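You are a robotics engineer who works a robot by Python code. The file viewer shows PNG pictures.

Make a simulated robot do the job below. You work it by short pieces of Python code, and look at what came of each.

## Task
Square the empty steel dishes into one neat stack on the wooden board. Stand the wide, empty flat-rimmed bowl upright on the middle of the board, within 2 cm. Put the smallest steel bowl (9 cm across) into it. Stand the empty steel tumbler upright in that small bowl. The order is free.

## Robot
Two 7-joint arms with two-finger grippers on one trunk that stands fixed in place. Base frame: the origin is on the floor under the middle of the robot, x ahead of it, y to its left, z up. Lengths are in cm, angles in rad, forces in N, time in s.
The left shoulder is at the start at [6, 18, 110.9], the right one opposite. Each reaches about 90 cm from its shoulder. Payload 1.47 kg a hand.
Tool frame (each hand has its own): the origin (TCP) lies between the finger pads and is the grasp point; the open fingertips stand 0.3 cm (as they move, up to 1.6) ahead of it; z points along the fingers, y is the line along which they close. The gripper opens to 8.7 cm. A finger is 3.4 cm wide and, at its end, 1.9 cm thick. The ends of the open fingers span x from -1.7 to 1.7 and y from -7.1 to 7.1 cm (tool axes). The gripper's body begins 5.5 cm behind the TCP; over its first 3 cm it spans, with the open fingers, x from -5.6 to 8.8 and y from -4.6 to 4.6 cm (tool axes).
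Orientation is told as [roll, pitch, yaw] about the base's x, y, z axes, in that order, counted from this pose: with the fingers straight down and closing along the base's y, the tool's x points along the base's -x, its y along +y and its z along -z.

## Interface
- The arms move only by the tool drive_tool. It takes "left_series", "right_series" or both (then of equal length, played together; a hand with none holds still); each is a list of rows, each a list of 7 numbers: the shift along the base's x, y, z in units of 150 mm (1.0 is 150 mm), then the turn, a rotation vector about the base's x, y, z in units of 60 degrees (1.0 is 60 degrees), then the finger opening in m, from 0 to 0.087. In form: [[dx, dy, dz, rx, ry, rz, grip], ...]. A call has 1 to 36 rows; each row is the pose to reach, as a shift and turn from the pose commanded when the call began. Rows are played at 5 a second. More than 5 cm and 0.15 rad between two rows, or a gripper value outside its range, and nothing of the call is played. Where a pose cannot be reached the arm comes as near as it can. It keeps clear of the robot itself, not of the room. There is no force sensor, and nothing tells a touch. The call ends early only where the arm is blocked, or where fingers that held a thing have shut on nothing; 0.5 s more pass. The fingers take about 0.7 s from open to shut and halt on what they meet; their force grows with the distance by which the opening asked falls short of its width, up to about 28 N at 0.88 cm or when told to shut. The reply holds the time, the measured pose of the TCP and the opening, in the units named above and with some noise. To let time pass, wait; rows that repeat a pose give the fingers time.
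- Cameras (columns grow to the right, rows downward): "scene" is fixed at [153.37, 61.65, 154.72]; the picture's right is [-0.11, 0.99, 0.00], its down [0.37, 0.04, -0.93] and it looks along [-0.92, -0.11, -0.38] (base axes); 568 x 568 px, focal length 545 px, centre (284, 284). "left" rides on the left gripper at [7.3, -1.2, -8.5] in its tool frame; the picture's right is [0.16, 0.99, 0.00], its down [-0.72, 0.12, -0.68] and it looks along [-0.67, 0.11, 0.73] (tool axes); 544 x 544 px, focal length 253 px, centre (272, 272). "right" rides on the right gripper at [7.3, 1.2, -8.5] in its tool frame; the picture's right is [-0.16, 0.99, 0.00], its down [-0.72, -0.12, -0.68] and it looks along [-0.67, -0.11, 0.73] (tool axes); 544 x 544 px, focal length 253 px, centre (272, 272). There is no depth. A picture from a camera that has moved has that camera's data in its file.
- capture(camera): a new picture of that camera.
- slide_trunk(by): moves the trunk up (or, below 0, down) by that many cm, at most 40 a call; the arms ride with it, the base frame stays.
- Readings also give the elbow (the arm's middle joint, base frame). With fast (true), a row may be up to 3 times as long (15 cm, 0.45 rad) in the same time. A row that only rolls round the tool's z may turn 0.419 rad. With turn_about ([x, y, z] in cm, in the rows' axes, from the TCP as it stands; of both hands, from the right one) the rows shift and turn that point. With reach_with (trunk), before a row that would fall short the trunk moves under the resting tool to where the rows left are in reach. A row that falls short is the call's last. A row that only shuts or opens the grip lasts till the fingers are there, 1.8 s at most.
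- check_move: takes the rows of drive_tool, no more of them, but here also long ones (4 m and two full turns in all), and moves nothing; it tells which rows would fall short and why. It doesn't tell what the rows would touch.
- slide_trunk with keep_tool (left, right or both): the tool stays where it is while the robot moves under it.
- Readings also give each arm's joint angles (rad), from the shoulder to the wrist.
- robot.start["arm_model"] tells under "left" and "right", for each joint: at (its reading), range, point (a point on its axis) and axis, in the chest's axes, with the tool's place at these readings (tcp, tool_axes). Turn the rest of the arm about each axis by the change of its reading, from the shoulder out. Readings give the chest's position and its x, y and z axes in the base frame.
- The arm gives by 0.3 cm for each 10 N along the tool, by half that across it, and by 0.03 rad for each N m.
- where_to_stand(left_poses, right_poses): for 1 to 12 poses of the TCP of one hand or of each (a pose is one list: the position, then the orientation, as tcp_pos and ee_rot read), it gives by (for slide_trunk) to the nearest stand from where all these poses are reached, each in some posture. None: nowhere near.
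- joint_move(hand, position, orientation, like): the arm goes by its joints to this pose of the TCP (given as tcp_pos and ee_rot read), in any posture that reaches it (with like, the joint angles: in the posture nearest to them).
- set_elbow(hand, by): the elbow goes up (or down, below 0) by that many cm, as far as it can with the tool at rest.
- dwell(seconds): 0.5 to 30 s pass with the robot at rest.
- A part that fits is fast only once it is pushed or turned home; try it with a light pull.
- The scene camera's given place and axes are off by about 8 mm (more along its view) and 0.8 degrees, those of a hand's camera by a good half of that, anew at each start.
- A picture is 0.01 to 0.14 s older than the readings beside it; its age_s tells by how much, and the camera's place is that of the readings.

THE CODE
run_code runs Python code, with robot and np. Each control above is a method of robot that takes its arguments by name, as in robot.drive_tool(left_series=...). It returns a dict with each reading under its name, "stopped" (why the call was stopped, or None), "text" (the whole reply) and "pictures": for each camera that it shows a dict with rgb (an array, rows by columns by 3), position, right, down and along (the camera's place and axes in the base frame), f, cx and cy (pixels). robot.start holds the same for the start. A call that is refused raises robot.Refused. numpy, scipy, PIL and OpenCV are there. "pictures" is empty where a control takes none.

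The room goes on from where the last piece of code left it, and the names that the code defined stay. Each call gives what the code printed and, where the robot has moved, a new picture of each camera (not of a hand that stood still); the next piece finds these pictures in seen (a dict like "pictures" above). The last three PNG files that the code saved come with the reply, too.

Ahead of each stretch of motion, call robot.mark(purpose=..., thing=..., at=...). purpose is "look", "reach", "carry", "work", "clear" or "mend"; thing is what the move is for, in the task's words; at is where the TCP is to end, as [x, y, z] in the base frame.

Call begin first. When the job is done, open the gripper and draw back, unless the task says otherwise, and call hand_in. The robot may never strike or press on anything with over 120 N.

Request:
begin()

```text
The code runs in /workdir/runs/start0.
time: 0.0
left_tcp_pos: [38.8, 52.41, 119.9]
left_ee_rot: [-0.001, -0.001, 0.0]
left_width: 8.67
left_joint angles: [0.49, 0.065, -0.12, 1.552, -0.286, 1.33, -0.569]
left_elbow: [11.13, 33.38, 143.93]
right_tcp_pos: [46.44, 0.15, 124.54]
right_ee_rot: [-0.001, 0.001, 0.0]
right_width: 8.69
right_joint angles: [-0.649, 0.367, -0.052, 1.553, -0.272, 1.431, 0.665]
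right_elbow: [19.11, -19.89, 144.92]
trunk travel left (down, up): [-10.8, 12.2]
chest position: [3.0, -0.04, 110.92]
chest axes: [[1.0, 0.0, 0.0], [0.0, 1.0, 0.0], [0.0, 0.0, 1.0]]
at 0 s; pictures: scene, right, left
```

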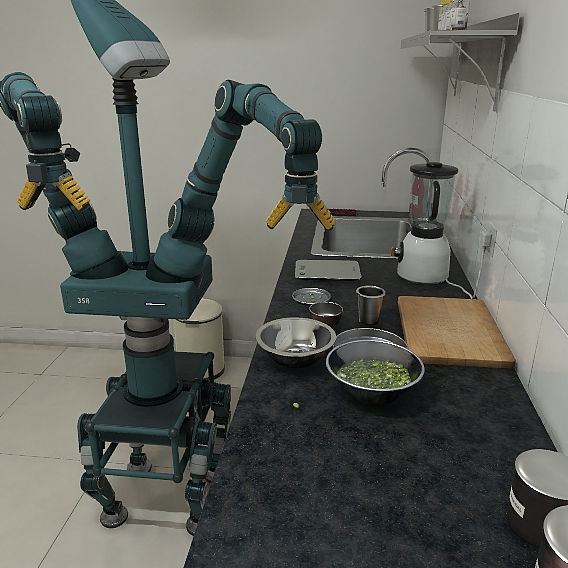

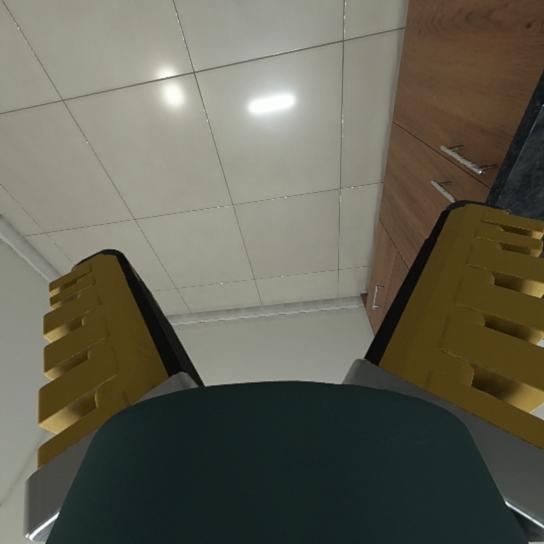

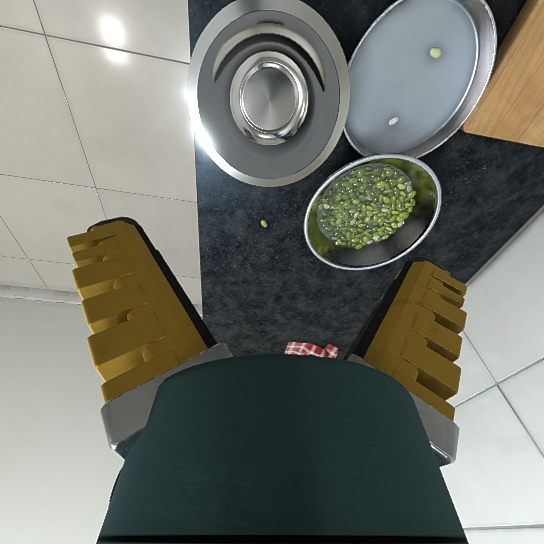

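```python
from PIL import Image
import json
S=robot.start
print(S.keys())
for k,v in S['pictures'].items():
    print(k,{a:(b if a!='rgb' else b.shape) for a,b in v.items()})
print(json.dumps(S['arm_model'],default=str))
def crop(p,box,sc,name):
    im=Image.fromarray(np.asarray(p['rgb']).astype(np.uint8)).crop(box)
    im=im.resize((int(im.width*sc),int(im.height*sc)),Image.BICUBIC); im.save(name)
P=S['pictures']
crop(P['scene'],(240,240,530,420),4,'a.png')
crop(P['left'],(170,0,544,290),3,'b.png')
```

```text
dict_keys(['stopped', 'text', 'time', 'left_tcp_pos', 'left_ee_rot', 'left_width', 'left_joint angles', 'left_elbow', 'right_tcp_pos', 'right_ee_rot', 'right_width', 'right_joint angles', 'right_elbow', 'trunk travel left (down, up)', 'chest position', 'chest axes', 'pictures', 'arm_model'])
scene {'position': array([153.37,  61.65, 154.72]), 'right': array([-0.1143,  0.9934,  0.    ]), 'down': array([ 0.3737,  0.043 , -0.9265]), 'along': array([-0.9205, -0.1059, -0.3762]), 'f': 544.6, 'cx': 284.0, 'cy': 284.0, 'age_s': 0.098, 'rgb': (568, 568, 3)}
right {'position': array([ 39.13,   1.27, 133.12]), 'right': array([ 1.590e-01,  9.873e-01, -5.000e-04]), 'down': array([ 0.7242, -0.1163,  0.6797]), 'along': array([ 0.6711, -0.1084, -0.7335]), 'f': 252.8, 'cx': 272.0, 'cy': 272.0, 'age_s': 0.109, 'rgb': (544, 544, 3)}
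left {'position': array([ 31.37,  51.13, 128.31]), 'right': array([-1.578e-01,  9.874e-01, -9.000e-04]), 'down': array([0.7242, 0.1163, 0.6797]), 'along': array([ 0.6713,  0.1066, -0.7335]), 'f': 252.8, 'cx': 272.0, 'cy': 272.0, 'age_s': 0.115, 'rgb': (544, 544, 3)}
{"left": {"at": [0.48991, 0.0644, -0.12043, 1.55142, -0.28588, 1.33012, -0.5681], "range": [[-2.25147, 2.25147], [-1.46608, 2.05949], [-2.56563, 2.56563], [0.03491, 2.56563], [-2.86234, 2.86234], [-2.00713, 2.00713], [-3.00197, 3.00197]], "point": [[3.0, 12.29, -15.56], [3.0, 17.97, 0.0], [3.62, 22.02, 10.12], [8.14, 33.4, 32.78], [17.09, 40.37, 33.72], [35.8, 52.31, 28.27], [35.8, 52.31, 21.27]], "axis": [[0.0, 0.3429, 0.9394], [-0.4705, 0.8289, -0.3026], [-0.0568, -0.3707, -0.927], [-0.5728, 0.7726, -0.2738], [-0.8187, -0.5225, 0.2383], [-0.538, 0.8429, 0.0], [0.0, 0.0, 1.0]], "slides": [false, false, false, false, false, false, false], "tcp": [35.8, 52.31, 9.03], "tool_axes": [[-1.0, 0.0, 0.0], [0.0, 1.0, 0.0], [0.0, 0.0, -1.0]]}, "right": {"at": [-0.64874, 0.366, -0.05166, 1.55317, -0.2714, 1.43047, 0.66532], "range": [[-2.25147, 2.25147], [-1.46608, 2.05949], [-2.56563, 2.56563], [0.03491, 2.56563], [-2.86234, 2.86234], [-2.00713, 2.00713], [-3.00197, 3.00197]], "point": [[3.0, -12.29, -15.56], [3.0, -17.97, 0.0], [6.11, -19.25, 10.39], [16.29, -19.93, 34.04], [25.68, -13.84, 36.12], [43.48, 0.12, 32.92], [43.48, 0.12, 25.92]], "axis": [[0.0, 0.3429, -0.9394], [-0.6043, 0.7485, 0.2732], [0.2852, -0.117, 0.9513], [-0.565, 0.7812, 0.2655], [0.7792, 0.6111, -0.1398], [-0.6171, 0.7869, 0.0], [0.0, 0.0, -1.0]], "slides": [false, false, false, false, false, false, false], "tcp": [43.48, 0.12, 13.68], "tool_axes": [[-1.0, 0.0002, 0.0], [0.0002, 1.0, 0.0], [0.0, 0.0, -1.0]]}}
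at 0 s; pictures: a.png, b.png
```

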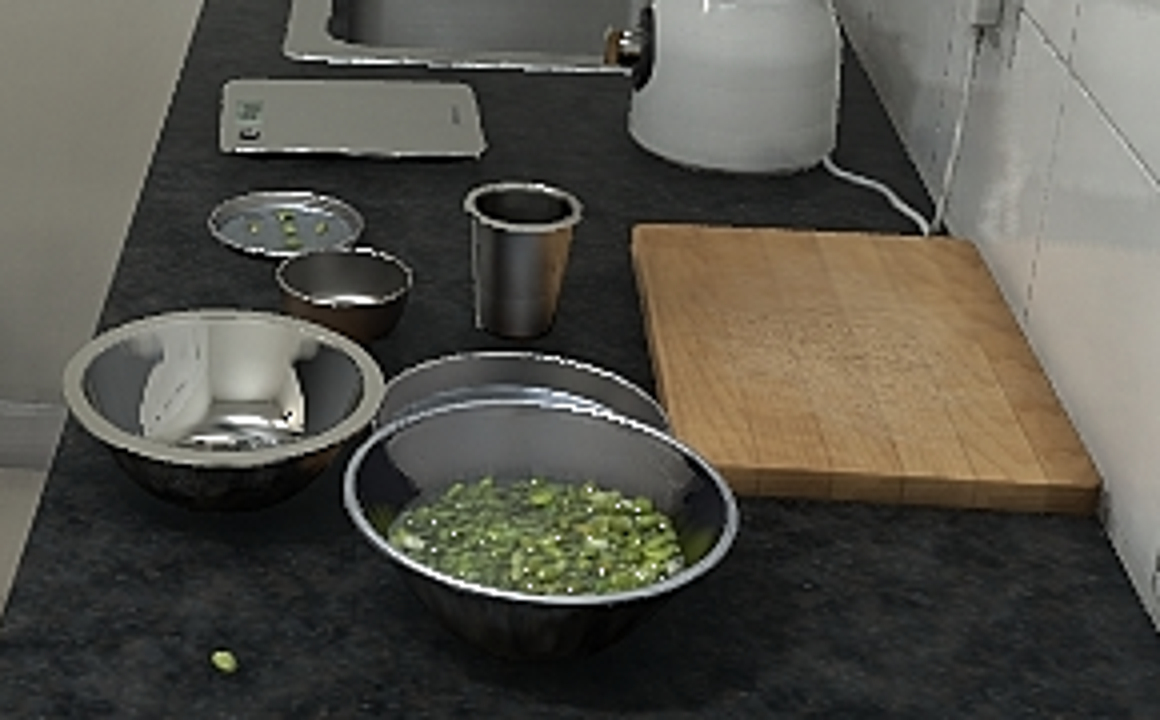

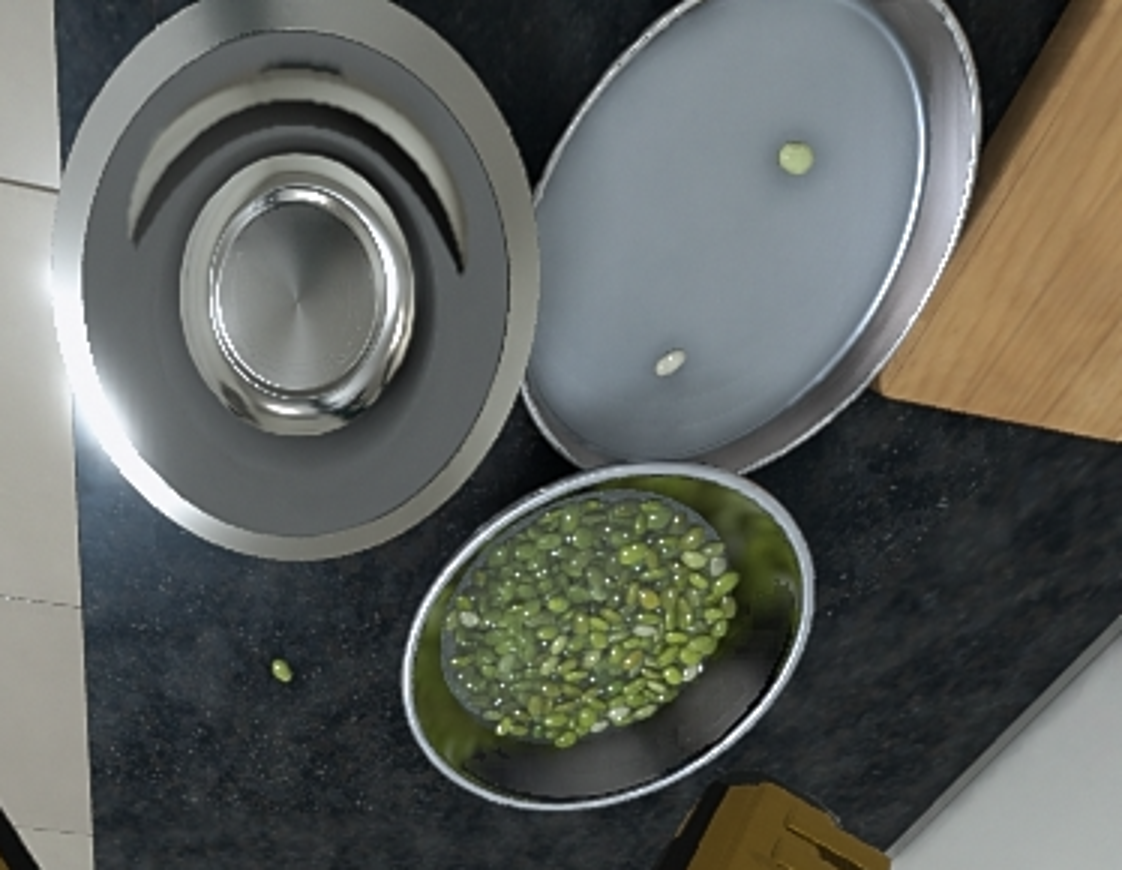

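```python
import cv2
from scipy.optimize import least_squares
from scipy.spatial.transform import Rotation as Rot
def ray(p,u,v):
    d=p['along']+p['right']*(u-p['cx'])/p['f']+p['down']*(v-p['cy'])/p['f']
    return np.array(p['position'],float),d/np.linalg.norm(d)
def onz(p,u,v,z):
    o,d=ray(p,u,v); return o+d*(z-o[2])/d[2]
def proj(p,X):
    X=np.atleast_2d(X)-p['position']
    z=X@p['along']
    return np.c_[p['cx']+p['f']*(X@p['right'])/z,p['cy']+p['f']*(X@p['down'])/z]
def tri(obs):
    A=np.zeros((3,3));b=np.zeros(3)
    for p,u,v in obs:
        o,d=ray(p,u,v);M=np.eye(3)-np.outer(d,d);A+=M;b+=M@o
    X=np.linalg.solve(A,b)
    return X,[np.round(proj(p,X)[0]-[u,v],1) for p,u,v in obs]
def avg(cam,n=6):
    ps=[robot.capture(camera=cam)['pictures'][cam] for i in range(n)]
    q=dict(ps[0]); q['rgb']=np.mean([p['rgb'].astype(float) for p in ps],0)
    for k in ['position','right','down','along']: q[k]=np.mean([p[k] for p in ps],0)
    return q
sc0=avg('scene'); l0=avg('left')
print(l0['position'],l0['along'])
print('pea',tri([(sc0,296,405),(l0,264,223.5)]))
from PIL import ImageDraw
def cropg(p,box,sc,name,pts=None,curves=None,grid=10,gam=1.0):
    a=np.clip(np.asarray(p['rgb'],float),0,255); a=255*(a/255)**gam
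    im=Image.fromarray(a.astype(np.uint8)).crop(box)
    im=im.resize((int(im.width*sc),int(im.height*sc)),Image.BICUBIC)
    d=ImageDraw.Draw(im)
    if grid:
        for u in range((box[0]//grid+1)*grid,box[2],grid):
            d.line([((u-box[0])*sc,0),((u-box[0])*sc,6)],fill=(255,255,0)); d.text(((u-box[0])*sc+2,6),str(u),fill=(255,255,0))
        for v in range((box[1]//grid+1)*grid,box[3],grid):
            d.line([(0,(v-box[1])*sc),(6,(v-box[1])*sc)],fill=(255,255,0)); d.text((8,(v-box[1])*sc-5),str(v),fill=(255,255,0))
    if curves:
        for c in curves:
            for u,v in c:
                x,y=(u-box[0])*sc,(v-box[1])*sc; d.ellipse([x-1,y-1,x+1,y+1],fill=(255,0,0))
    if pts is not None:
        for u,v in pts:
            x,y=(u-box[0])*sc,(v-box[1])*sc; d.ellipse([x-2,y-2,x+2,y+2],outline=(0,255,0))
    im.save(name)
cropg(sc0,(250,275,400,375),8,'a.png',gam=.7)
cropg(sc0,(385,280,525,380),8,'b.png')
cropg(l0,(400,0,544,170),6,'c.png')
```

```text
[ 31.37  51.13 128.31] [ 0.6713  0.1066 -0.7335]
pea (array([56.64529919, 53.35043819, 87.71533365]), [array([ 1.3, -0. ]), array([-1.5, -0.1])])
at 0 s; pictures: a.png, b.png, c.png
```

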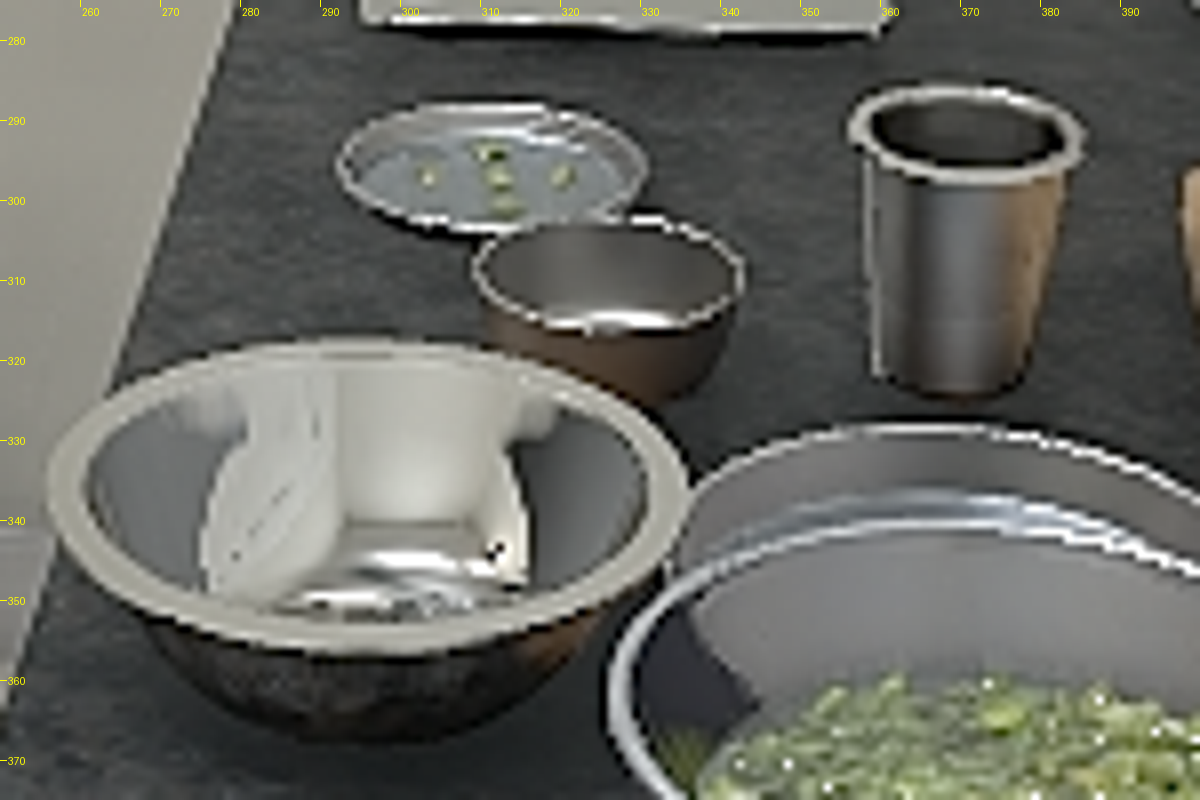

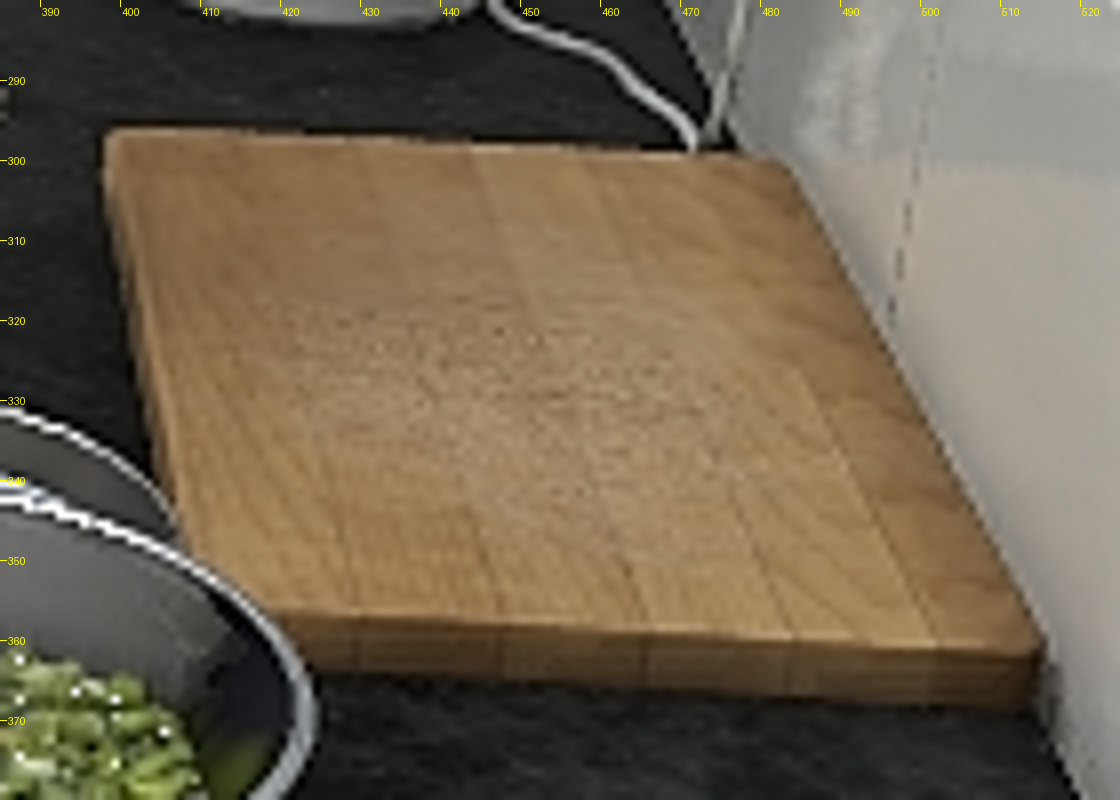

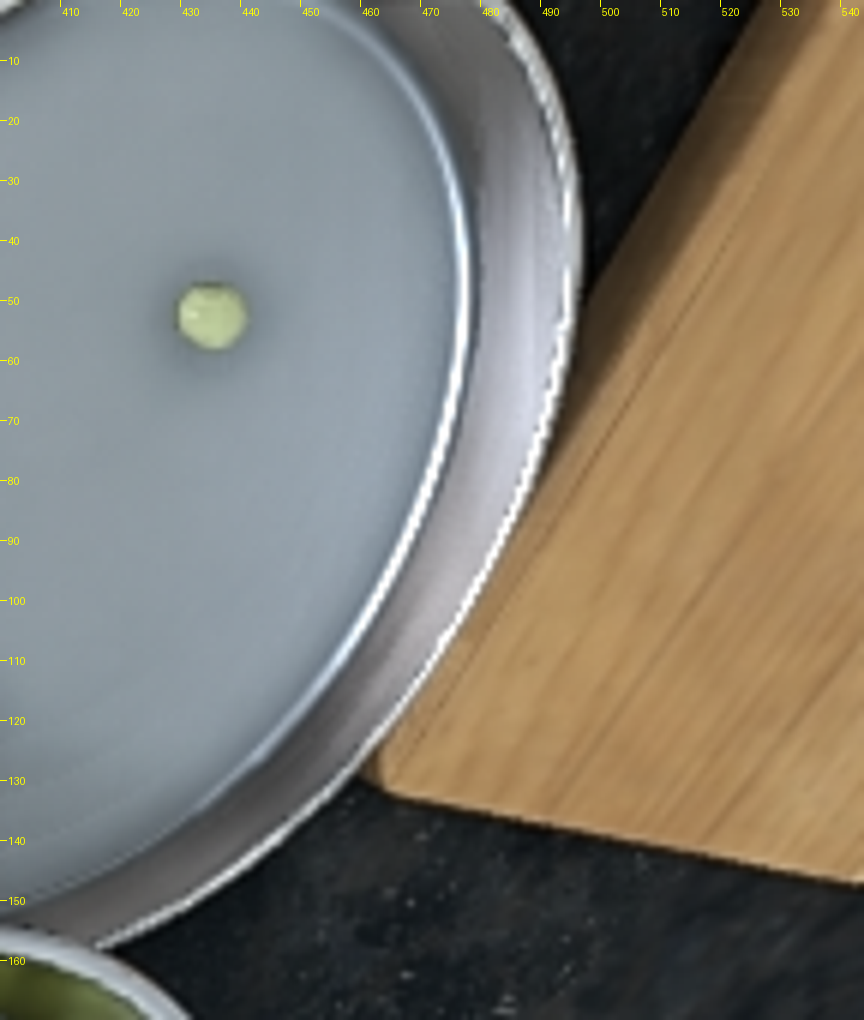

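```python
def circ(c,r,n=120):
    t=np.linspace(0,2*np.pi,n,endpoint=False)
    return np.c_[c[0]+r*np.cos(t),c[1]+r*np.sin(t),np.full(n,c[2])]
def fitc(obs,x0,fix=None):
    # obs: list of (cam, pts); x=(cx,cy,cz,r)
    fix=fix or {}
    free=[i for i in range(4) if i not in fix]
    def full(x):
        y=np.array(x0,float); y[free]=x
        for k,v in fix.items(): y[k]=v
        return y
    def res(x):
        y=full(x);out=[]
        for p,pts in obs:
            C=proj(p,circ(y[:3],y[3],720))
            for q in pts:
                i=np.argmin(((C-q)**2).sum(1)); t=C[(i+1)%720]-C[i-1]; t/=np.linalg.norm(t)
                e=q-C[i]; out.append(t[0]*e[1]-t[1]*e[0])
        return np.array(out)
    s=least_squares(res,np.array(x0,float)[free],diff_step=1e-4,loss='soft_l1')
    return np.round(full(s.x),2),round(float(np.sqrt(np.mean(s.fun**2))),2)
def cp(pts,box,sc): return np.array(pts,float)/sc+np.array(box[:2])
wb_s=cp([(45,490),(100,400),(200,358),(370,337),(520,360),(620,403),(690,495),(640,585),(520,637),(370,657),(200,632),(100,582)],(250,275),8)
wb_l=cp([(52,260),(70,145),(130,52),(190,3),(400,3),(470,70),(520,160),(540,270),(520,390),(460,490),(390,542),(300,561),(200,535),(120,460)],(170,0),3)
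print('wide',fitc([(sc0,wb_s),(l0,wb_l)],[35,52,94,9.5]))
wi_s=cp([(88,490),(370,362),(648,495),(370,628),(200,603),(550,597),(170,400),(570,408)],(250,275),8)
wi_l=cp([(82,270),(300,30),(510,270),(300,537),(140,100),(460,110),(130,432),(450,460)],(170,0),3)
print('wide in',fitc([(sc0,wi_s),(l0,wi_l)],[35,52,94,8.5]))
bb_s=cp([(343,490),(540,398),(741,515),(560,605),(420,420),(660,428),(420,575),(690,577)],(240,240),4)
bb_l=cp([(402,680),(440,575),(540,490),(670,461),(780,505),(816,590),(770,710),(680,780),(560,810),(450,780)],(170,0),3)
print('beans',fitc([(sc0,bb_s),(l0,bb_l)],[50,68,94,9.5]))
pan_s=cp([(700,490),(800,442),(930,423),(1080,443),(1190,485)],(250,275),8).tolist()+cp([(100,450),(170,510)],(385,280),8).tolist()
pan_l=cp([(700,0),(620,70),(540,190),(523,390),(570,458),(760,468),(870,385),(950,255),(982,115),(945,5)],(170,0),3)
print('pan',fitc([(sc0,np.array(pan_s)),(l0,pan_l)],[35,70,92,9.5]))
sb_s=cp([(472,270),(610,213),(746,275),(610,336),(510,232),(705,232),(520,317),(700,318)],(250,275),8)
print('small r4.5',fitc([(sc0,sb_s)],[15,55,92,4.5],{3:4.5}))
for z in (90,91,92): print('small',fitc([(sc0,sb_s)],[15,55,92,4.5],{2:z}))
tb_s=cp([(848,130),(965,85),(1088,137),(970,185),(885,97),(1045,102),(885,168),(1050,172)],(250,275),8)
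for z in (94,95,96,97): print('tumb',fitc([(sc0,tb_s)],[15,67,96,3.5],{2:z}))
for z in (86.5,87,87.5): print('tumb base front',onz(sc0,*cp([(950,400)],(250,275),8)[0],z))
bc=cp([(103,127),(785,157),(1050,652)],(385,280),8)
for z in (88,89,89.5,90):
    print(z,[np.round(onz(sc0,*q,z),1) for q in bc], np.round(onz(l0,*cp([(372,793)],(400,0),6)[0],z),1), np.round(onz(l0,*cp([(864,885)],(400,0),6)[0],z),1),np.round(onz(l0,*cp([(825,0)],(400,0),6)[0],z),1), np.round(onz(sc0,*cp([(185,540)],(385,280),8)[0],z),1),np.round(onz(sc0,*cp([(280,610)],(385,280),8)[0],z),1))
```

```text
wide (array([37.58, 51.67, 93.96,  9.29]), 1.57)
wide in (array([37.47, 51.68, 93.98,  8.16]), 1.27)
beans (array([49.65, 69.29, 94.52, 10.16]), 1.24)
pan (array([33.39, 68.95, 90.76,  8.65]), 0.76)
small r4.5 (array([24.07, 57.81, 95.36,  4.5 ]), 0.31)
small (array([12.39, 57.46, 90.  ,  4.9 ]), 0.31)
small (array([14.57, 57.53, 91.  ,  4.83]), 0.31)
small (array([16.74, 57.59, 92.  ,  4.75]), 0.31)
tumb (array([ 7.81, 69.96, 94.  ,  4.32]), 0.3)
tumb (array([10.21, 69.82, 95.  ,  4.25]), 0.3)
tumb (array([12.6 , 69.68, 96.  ,  4.18]), 0.3)
tumb (array([15.  , 69.55, 97.  ,  4.11]), 0.3)
tumb base front [14.13803075 69.59390395 86.5       ]
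tumb base front [15.15849374 69.53568126 87.        ]
tumb base front [16.17895672 69.47745857 87.5       ]
88 [array([-4.2, 78.9, 88. ]), array([ -4.3, 104.5,  88. ]), array([ 33.1, 104.2,  88. ])] [36.9 79.6 88. ] [36.8 93.  88. ] [23.8 79.1 88. ] [29.  78.9 88. ] [33.1 81.4 88. ]
89 [array([-1.9, 78.7, 89. ]), array([ -1.9, 103.8,  89. ]), array([ 34.9, 103.5,  89. ])] [36.8 78.9 89. ] [36.7 92.  89. ] [24.  78.4 89. ] [30.8 78.7 89. ] [34.9 81.1 89. ]
89.5 [array([-0.7, 78.6, 89.5]), array([ -0.7, 103.5,  89.5]), array([ 35.8, 103.2,  89.5])] [36.7 78.6 89.5] [36.6 91.5 89.5] [24.1 78.1 89.5] [31.7 78.6 89.5] [35.8 81.  89.5]
90 [array([ 0.5, 78.4, 90. ]), array([  0.5, 103.2,  90. ]), array([ 36.7, 102.9,  90. ])] [36.6 78.2 90. ] [36.6 91.  90. ] [24.2 77.7 90. ] [32.7 78.4 90. ] [36.7 80.8 90. ]
at 0 s; pictures: none, as the robot has not moved
```

```python
cropg(sc0,(250,130,350,240),9,'a.png',gam=.8,pts=proj(sc0,np.array([[38.8,52.41,119.9],[40.5,52.41+4.33,119.6],[40.5,52.41-4.33,119.6],[40.5,52.41+7.1,120.6],[40.5,52.41-7.1,120.6]])))
cropg(sc0,(0,110,110,220),9,'b.png',gam=.8,pts=proj(sc0,np.array([[46.44,.15,124.54],[48.14,.15+4.33,124.24],[48.14,.15-4.33,124.24],[48.14,.15+7.1,125.24],[48.14,.15-7.1,125.24]])))
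cropg(l0,(40,190,500,480),2.5,'c.png',gam=.7,grid=20,pts=proj(l0,np.array([[38.8,52.41,119.9]]+[[38.8+a,52.41+b,119.6] for a in (-1.7,1.7) for b in (-4.33,4.33,-7.1,7.1)])))
```

```text
at 0 s; pictures: a.png, b.png, c.png
```

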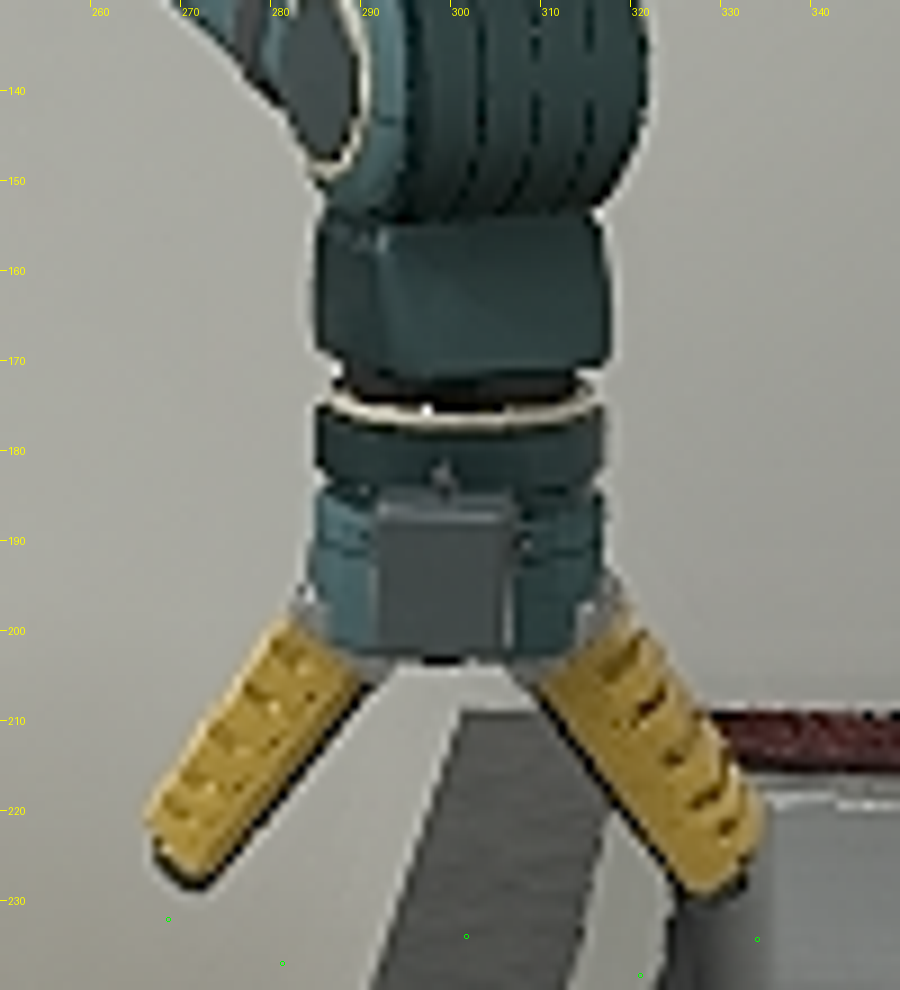

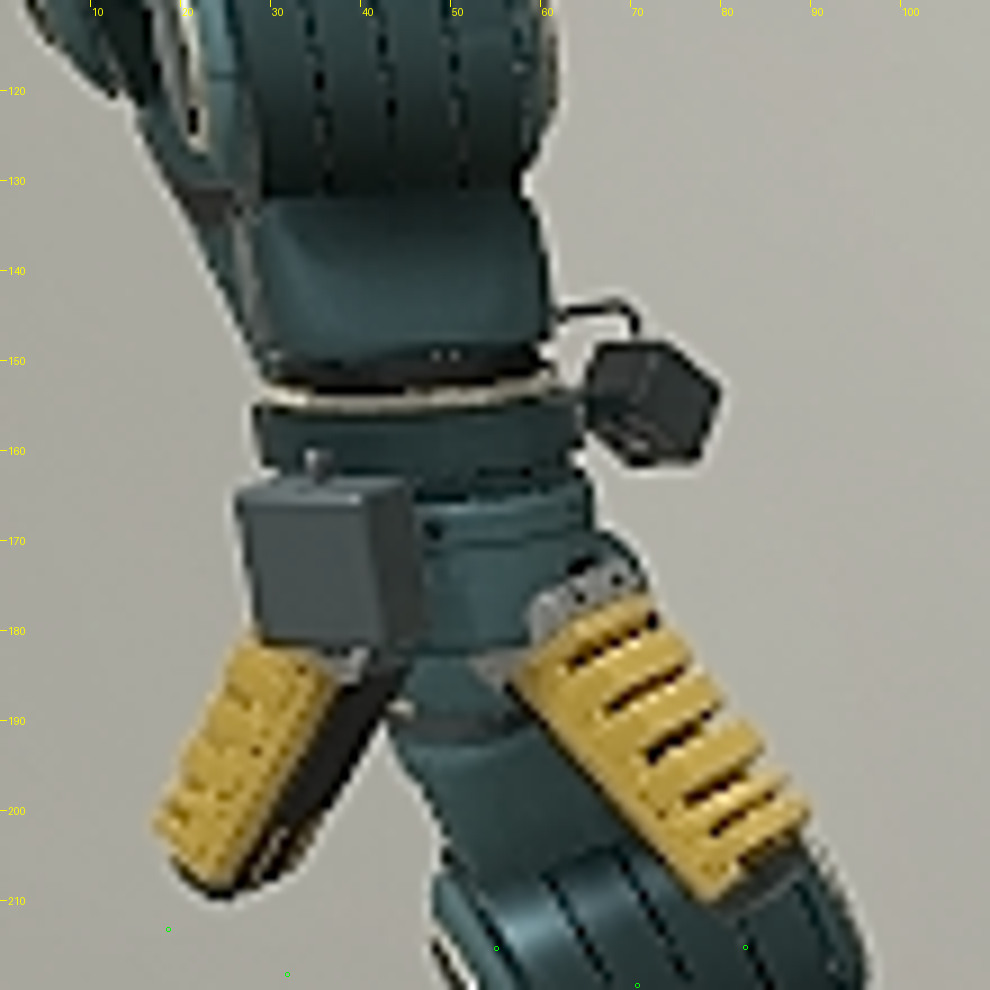

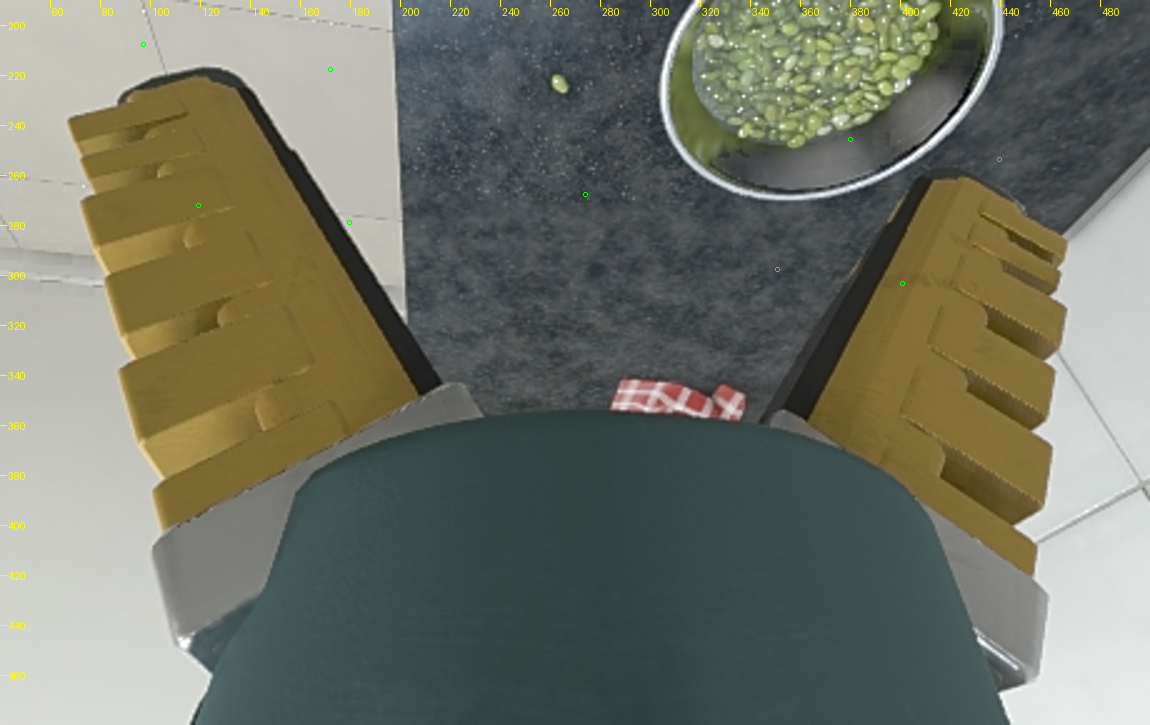

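```python
from scipy.ndimage import map_coordinates, gaussian_filter
def corr(p,e):
    R=np.c_[p['right'],p['down'],p['along']]
    U,_,Vt=np.linalg.svd(R);R=U@Vt
    q=dict(p); q['position']=p['position']+R@e[:3]
    R2=R@Rot.from_rotvec(e[3:6]).as_matrix()
    q['right'],q['down'],q['along']=R2.T
    return q
def edges(p,C,sign=-1,w=3,thr=8,closed=True,ch=None):
    a=np.asarray(p['rgb'],float)
    g=gaussian_filter(a.mean(2) if ch is None else a@np.array(ch,float),0.6)
    T=(np.roll(C,-1,0)-np.roll(C,1,0)) if closed else np.gradient(C,axis=0)
    N=np.c_[T[:,1],-T[:,0]];N/=np.linalg.norm(N,axis=1)[:,None]
    if closed and ((C-C.mean(0))*N).sum()<0:N=-N
    s=np.arange(-w,w+.01,.1);out=[]
    for c,n in zip(C,N):
        q=c+s[:,None]*n
        if q.min()<1 or q.max()>g.shape[0]-1: continue
        v=map_coordinates(g,[q[:,1]-.5,q[:,0]-.5],order=3,prefilter=False)
        d=np.gradient(v,s); d=np.abs(d) if sign==0 else d*sign
        i=np.argmax(d)
        if d[i]>thr and 0<i<len(s)-1: out.append(q[i])
    return np.array(out)
def ell(pts,n=80):
    (cx,cy),(a,b),an=cv2.fitEllipse(np.array(pts,np.float32))
    t=np.linspace(0,2*np.pi,n,endpoint=False);an=np.radians(an)
    return np.c_[cx+a/2*np.cos(t)*np.cos(an)-b/2*np.sin(t)*np.sin(an),cy+a/2*np.cos(t)*np.sin(an)+b/2*np.sin(t)*np.cos(an)]
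def seg(a,b,n=20): return np.linspace(np.array(a,float),np.array(b,float),n)
E={}
E['wb_s']=edges(sc0,ell(wb_s,60),-1,2);E['wb_l']=edges(l0,ell(wb_l,60),-1,2.5,5)
E['bb_s']=edges(sc0,ell(bb_s,60),-1,2);E['bb_l']=edges(l0,ell(bb_l,60),-1,2.5)
E['pan_l']=edges(l0,ell(pan_l,60),-1,2.5,15)
E['sb_s']=edges(sc0,ell(sb_s,40),-1,2);E['tb_s']=edges(sc0,ell(tb_s,40),-1,2)
B=lambda q:cp([q],(385,280),8)[0]
E['bfar_s']=edges(sc0,seg(B((140,128)),B((660,152))),0,2,closed=False)
E['bright_s']=edges(sc0,seg(B((800,180)),B((1030,615))),0,2,4,closed=False,ch=[0,0,1])
E['bnear_s']=edges(sc0,seg(B((300,612)),B((1000,650))),0,2,4,closed=False)
E['bleft_s']=edges(sc0,seg(B((115,160)),B((180,490))),0,1.2,4,closed=False)
Bl=lambda q:cp([q],(400,0),6)[0]
E['bnear_l']=edges(l0,seg(Bl((420,800)),Bl((840,882))),0,2,closed=False)
E['bleft_l']=edges(l0,seg(Bl((815,15)),Bl((560,460))),0,2.5,3,closed=False)
cropg(sc0,(245,275,525,415),5,'a.png',curves=[v for k,v in E.items() if k.endswith('_s')],grid=20)
cropg(l0,(170,0,544,290),3,'b.png',curves=[v for k,v in E.items() if k.endswith('_l')],grid=20)
cropg(sc0,(280,390,310,420),20,'c.png',grid=5)
```

```text
at 0 s; pictures: a.png, b.png, c.png
```

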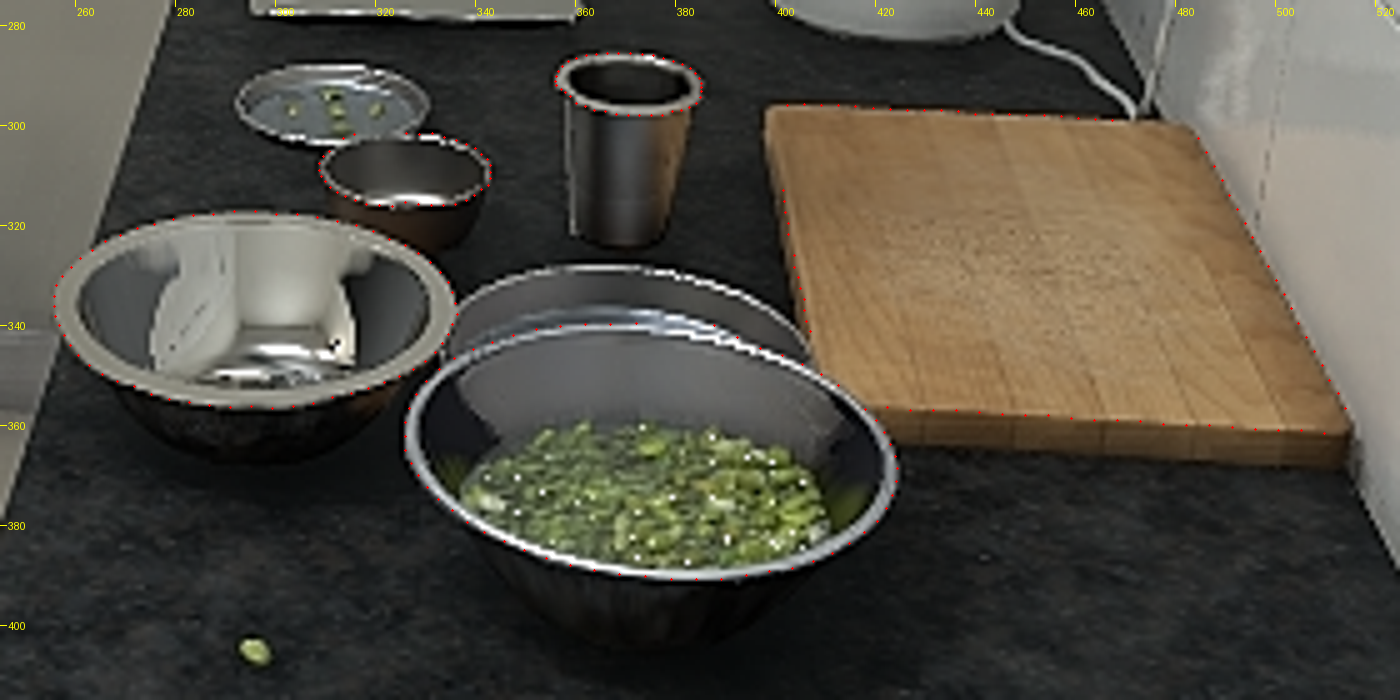

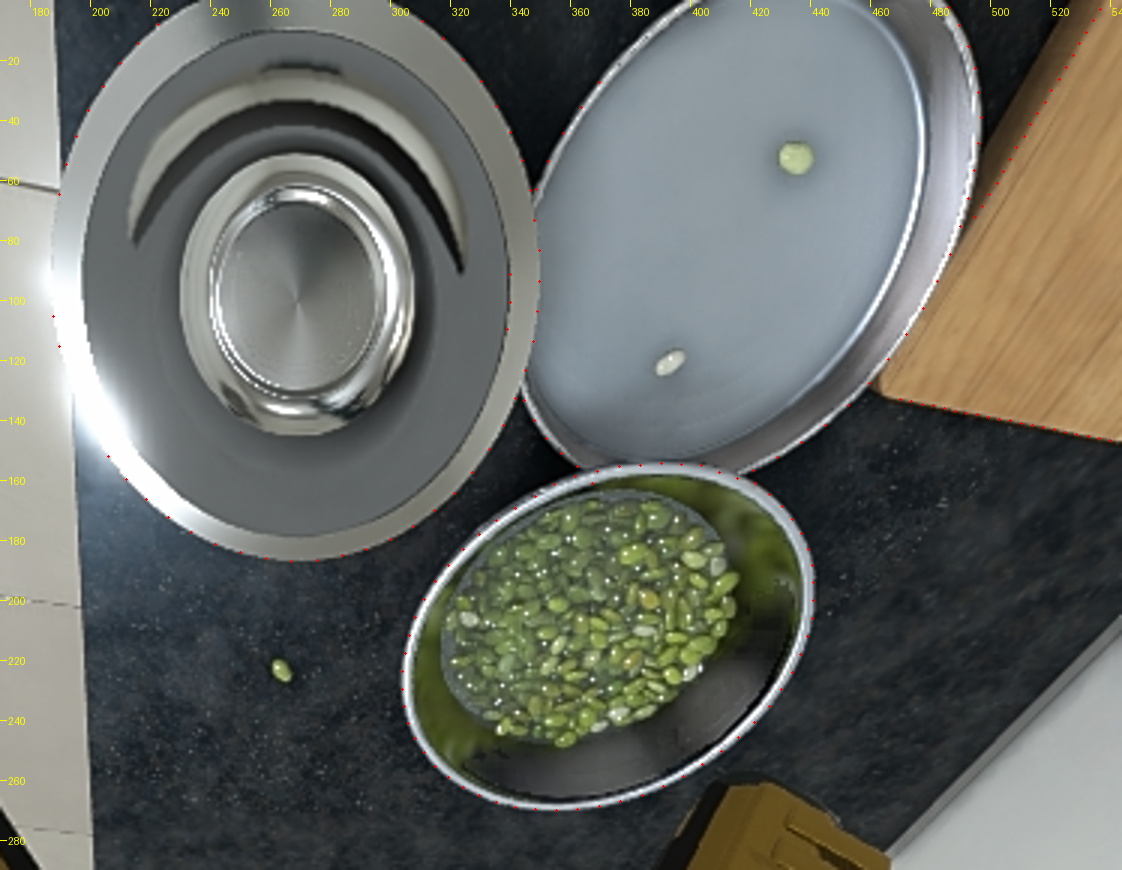

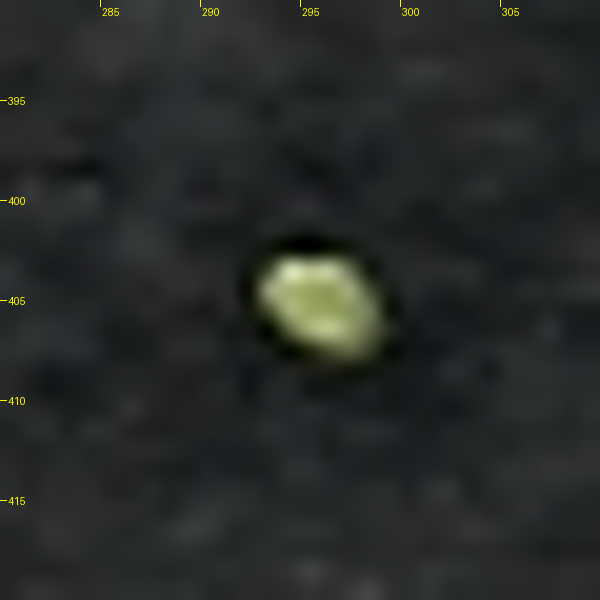

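```python
E['cedge_s']=edges(sc0,seg((300,213),(266,316),10),0,4,closed=False)
E['cedge_l']=edges(l0,seg((195.3,150),(201.5,300),10),0,3,closed=False)
PAR={'es':np.zeros(6),'el':np.zeros(6),'wb':np.array([37.5,51.7,94,9.3]),'bb':np.array([49.6,69.3,94.5,10.1]),'pan':np.array([33.4,69,90.8,8.65]),
     'pea':np.array([56.6,53.3,87.5]),'board':np.array([18.3,90.7,89.7,36,25,0.]),'ce':np.array([41.5,0.]),'tip':np.array([6.1])}
OBS=[]  # (kind, camkey, pic, name, data, sigma)
def addc(ck,p,name,pts,s=0.6): OBS.append(('c',ck,p,name,np.array(pts),s*np.sqrt(max(1,len(pts)/12))))
def addl(ck,p,name,pts,s=0.6): OBS.append(('l',ck,p,name,np.array(pts),s*np.sqrt(max(1,len(pts)/3))))
def addp(ck,p,fn,uv,s=0.6): OBS.append(('p',ck,p,fn,np.array(uv,float),s))
def rays(p,pts):
    return p['along'][None]+np.outer((pts[:,0]-p['cx'])/p['f'],p['right'])+np.outer((pts[:,1]-p['cy'])/p['f'],p['down'])
def cres(p,c,pts):
    d=rays(p,pts);o=p['position']
    n=np.array([0,0,1.]) if len(c)<6 else np.array([c[4],c[5],1.])/np.linalg.norm([c[4],c[5],1.])
    X=o+d*(((c[:3]-o)@n)/(d@n))[:,None]
    v=X-c[:3];v/=np.linalg.norm(v,axis=1)[:,None]
    A=c[:3]+c[3]*v;a=proj(p,A);t=proj(p,A+0.01*np.cross(n,v))-a;t/=np.linalg.norm(t,axis=1)[:,None]
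    e=pts-a;return t[:,0]*e[:,1]-t[:,1]*e[:,0]
def bcorn(b):
    c,s=np.cos(b[5]),np.sin(b[5]);ex=np.array([c,s,0])*b[3]/2;ey=np.array([-s,c,0])*b[4]/2
    return [b[:3]-ex-ey,b[:3]-ex+ey,b[:3]+ex+ey,b[:3]+ex-ey]
def line(Q,name):
    if name=='cedge':
        z=Q['pea'][2]-.3;return np.array([[0,Q['ce'][0]-40*Q['ce'][1],z],[60,Q['ce'][0]+20*Q['ce'][1],z]])
    k=bcorn(Q['board']);i=['bfar','bright','bnear','bleft'].index(name);return np.array([k[i],k[(i+1)%4]])
def lres(p,L,pts):
    n=np.cross(L[0]-p['position'],L[1]-p['position']);d=rays(p,pts)
    return (d@n)*p['f']/np.hypot(n@p['right'],n@p['down'])
PRI=[]
def bundle(show=True):
    keys=list(PAR);sz=np.cumsum([0]+[len(PAR[k]) for k in keys])
    un=lambda x:{k:x[sz[i]:sz[i+1]] for i,k in enumerate(keys)}
    def parts(Q):
        out=[]
        for kind,ck,p,name,d,s in OBS:
            q=corr(p,Q[ck])
            if kind=='c': r=cres(q,name(Q) if callable(name) else Q[name],d)
            elif kind=='l': r=lres(q,line(Q,name),d)
            else: r=proj(q,name(Q))[0]-d
            out.append((r,s))
        return out
    def res(x):
        Q=un(x);out=[]
        for r,s in parts(Q):
            out.append(np.sign(r)*np.sqrt(2*(np.sqrt(1+r*r)-1))/s)
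        out.append(Q['es']/np.array([.5,.5,1.0,.009,.009,.009]));out.append(Q['el']/np.array([.27,.27,.4,.005,.005,.005]))
        for f in PRI: out.append(np.atleast_1d(f(Q)))
        return np.concatenate(out)
    s=least_squares(res,np.concatenate([PAR[k] for k in keys]),x_scale='jac')
    Q=un(s.x);sd=un(np.sqrt(np.abs(np.diag(np.linalg.pinv(s.jac.T@s.jac)))))
    PAR.update(Q)
    if show:
        for k in keys: print(k,np.round(Q[k],3),'+-',np.round(sd[k],3))
        print([(o[3] if isinstance(o[3],str) else o[0],o[1],round(float(np.sqrt(np.mean(r**2))),2)) for o,(r,_) in zip(OBS,parts(Q))])
np.set_printoptions(suppress=True,linewidth=160)
addc('es',sc0,'wb',E['wb_s']);addc('el',l0,'wb',E['wb_l']);addc('es',sc0,'bb',E['bb_s']);addc('el',l0,'bb',E['bb_l'])
addc('es',sc0,'pan',pan_s);addc('el',l0,'pan',E['pan_l'])
addp('es',sc0,lambda Q:Q['pea'],(295.9,405.3));addp('el',l0,lambda Q:Q['pea'],(263.8,223.5))
for n in ['bfar','bright','bnear','bleft','cedge']: addl('es',sc0,n,E[n+'_s'])
for n in ['bnear','bleft','cedge']: addl('el',l0,n,E[n+'_l'],1.0)
for T,uv in [((38.8,52.36,119.92),[(271.1,229.1),(328.7,230.0)]),((46.46,.13,124.57),[(24.4,210),(79.1,210.5)])]:
    for sg,q in zip((-1,1),uv):
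        addp('es',sc0,(lambda T,sg:lambda Q:np.array(T)+[1.1,sg*Q['tip'][0],-.3])(T,sg),q,1.2)
bundle()
scc=corr(sc0,PAR['es'])
zc=PAR['pea'][2]-.3
for h in (3.5,4,4.5,5): print('small',fitc([(scc,E['sb_s'])],[15,55,92,4.5],{2:zc+h}))
for h in (8,9,10): print('tumb',fitc([(scc,E['tb_s'])],[15,67,96,3.5],{2:zc+h}))
print('tumb base front',onz(scc,*cp([(950,400)],(250,275),8)[0],zc))
```

```text
es [ 0.107  0.016 -0.409 -0.014  0.002 -0.001] +- [0.397 0.375 0.512 0.003 0.003 0.003]
el [-0.119  0.009 -0.07  -0.005 -0.001 -0.   ] +- [0.187 0.257 0.252 0.004 0.004 0.004]
wb [38.065 51.592 92.377  9.719] +- [0.32  0.179 0.257 0.061]
bb [50.509 69.832 93.374 10.453] +- [0.308 0.223 0.265 0.062]
pan [33.68  69.789 88.336  9.289] +- [0.353 0.247 0.329 0.075]
pea [57.805 53.535 86.354] +- [0.317 0.206 0.304]
board [19.257 91.487 88.064 35.61  24.802  0.001] +- [0.471 0.352 0.344 0.437 0.195 0.009]
ce [41.005 -0.002] +- [0.21  0.004]
tip [6.209] +- [0.144]
[('wb', 'es', 0.32), ('wb', 'el', 0.15), ('bb', 'es', 0.33), ('bb', 'el', 0.29), ('pan', 'es', 0.49), ('pan', 'el', 0.46), ('p', 'es', 0.03), ('p', 'el', 0.03), ('bfar', 'es', 0.15), ('bright', 'es', 0.07), ('bnear', 'es', 0.17), ('bleft', 'es', 0.27), ('cedge', 'es', 0.07), ('bnear', 'el', 0.13), ('bleft', 'el', 0.28), ('cedge', 'el', 0.22), ('p', 'es', 0.6), ('p', 'es', 0.43), ('p', 'es', 0.6), ('p', 'es', 0.58)]
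small (array([16.25, 58.05, 89.55,  4.84]), 0.32)
small (array([17.31, 58.08, 90.05,  4.8 ]), 0.32)
small (array([18.36, 58.11, 90.55,  4.76]), 0.32)
small (array([19.41, 58.13, 91.05,  4.73]), 0.32)
tumb (array([13.23, 70.22, 94.05,  4.14]), 0.32)
tumb (array([15.54, 70.08, 95.05,  4.08]), 0.32)
tumb (array([17.85, 69.95, 96.05,  4.01]), 0.32)
tumb base front [17.94412764 69.98765203 86.05352383]
at 0 s; pictures: none, as the robot has not moved
```

```python
lc=corr(l0,PAR['el'])
print('inner',fitc([(scc,wi_s),(lc,wi_l)],[38,52,92,8.5]))
print('bottom centre',onz(lc,*cp([(299,302)],(170,0),3)[0],zc+.1))
print('bottom flat',fitc([(lc,cp([(221,297),(378,300),(299,202),(300,392)],(170,0),3))],[38,52,86,4],{2:zc+.1}))
wb=PAR['wb']
prof=[(4.0,0),(5.4,1),(6.4,2),(7.2,3),(7.8,4),(8.25,5)]
cropg(sc0,(250,295,350,375),12,'a.png',gam=.45,curves=[proj(scc,circ([wb[0],wb[1],zc+h],r,90)) for r,h in prof])
cropg(sc0,(250,295,350,375),12,'b.png',gam=.45)
print(robot.where_to_stand(left_poses=[[38,43.6,91.3,.72,0,0],[19.3,83.5,93.3,.72,0,0],[17.5,53.5,89.5,.2,0,0],[19.3,87,91.5,.2,0,0],[15,66.7,93,.3,0,0],[19.3,88,95,.3,0,0],[19.3,88,107,.3,0,0]]))
```

```text
inner (array([37.95, 51.63, 92.23,  8.55]), 0.75)
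bottom centre [38.01247673 51.66150392 86.15352383]
bottom flat (array([38.07, 51.7 , 86.15,  3.69]), 0.18)
{'stopped': None, 'text': 'by: None', 'by': None, 'pictures': {}}
at 0 s; pictures: scene, a.png, b.png
```

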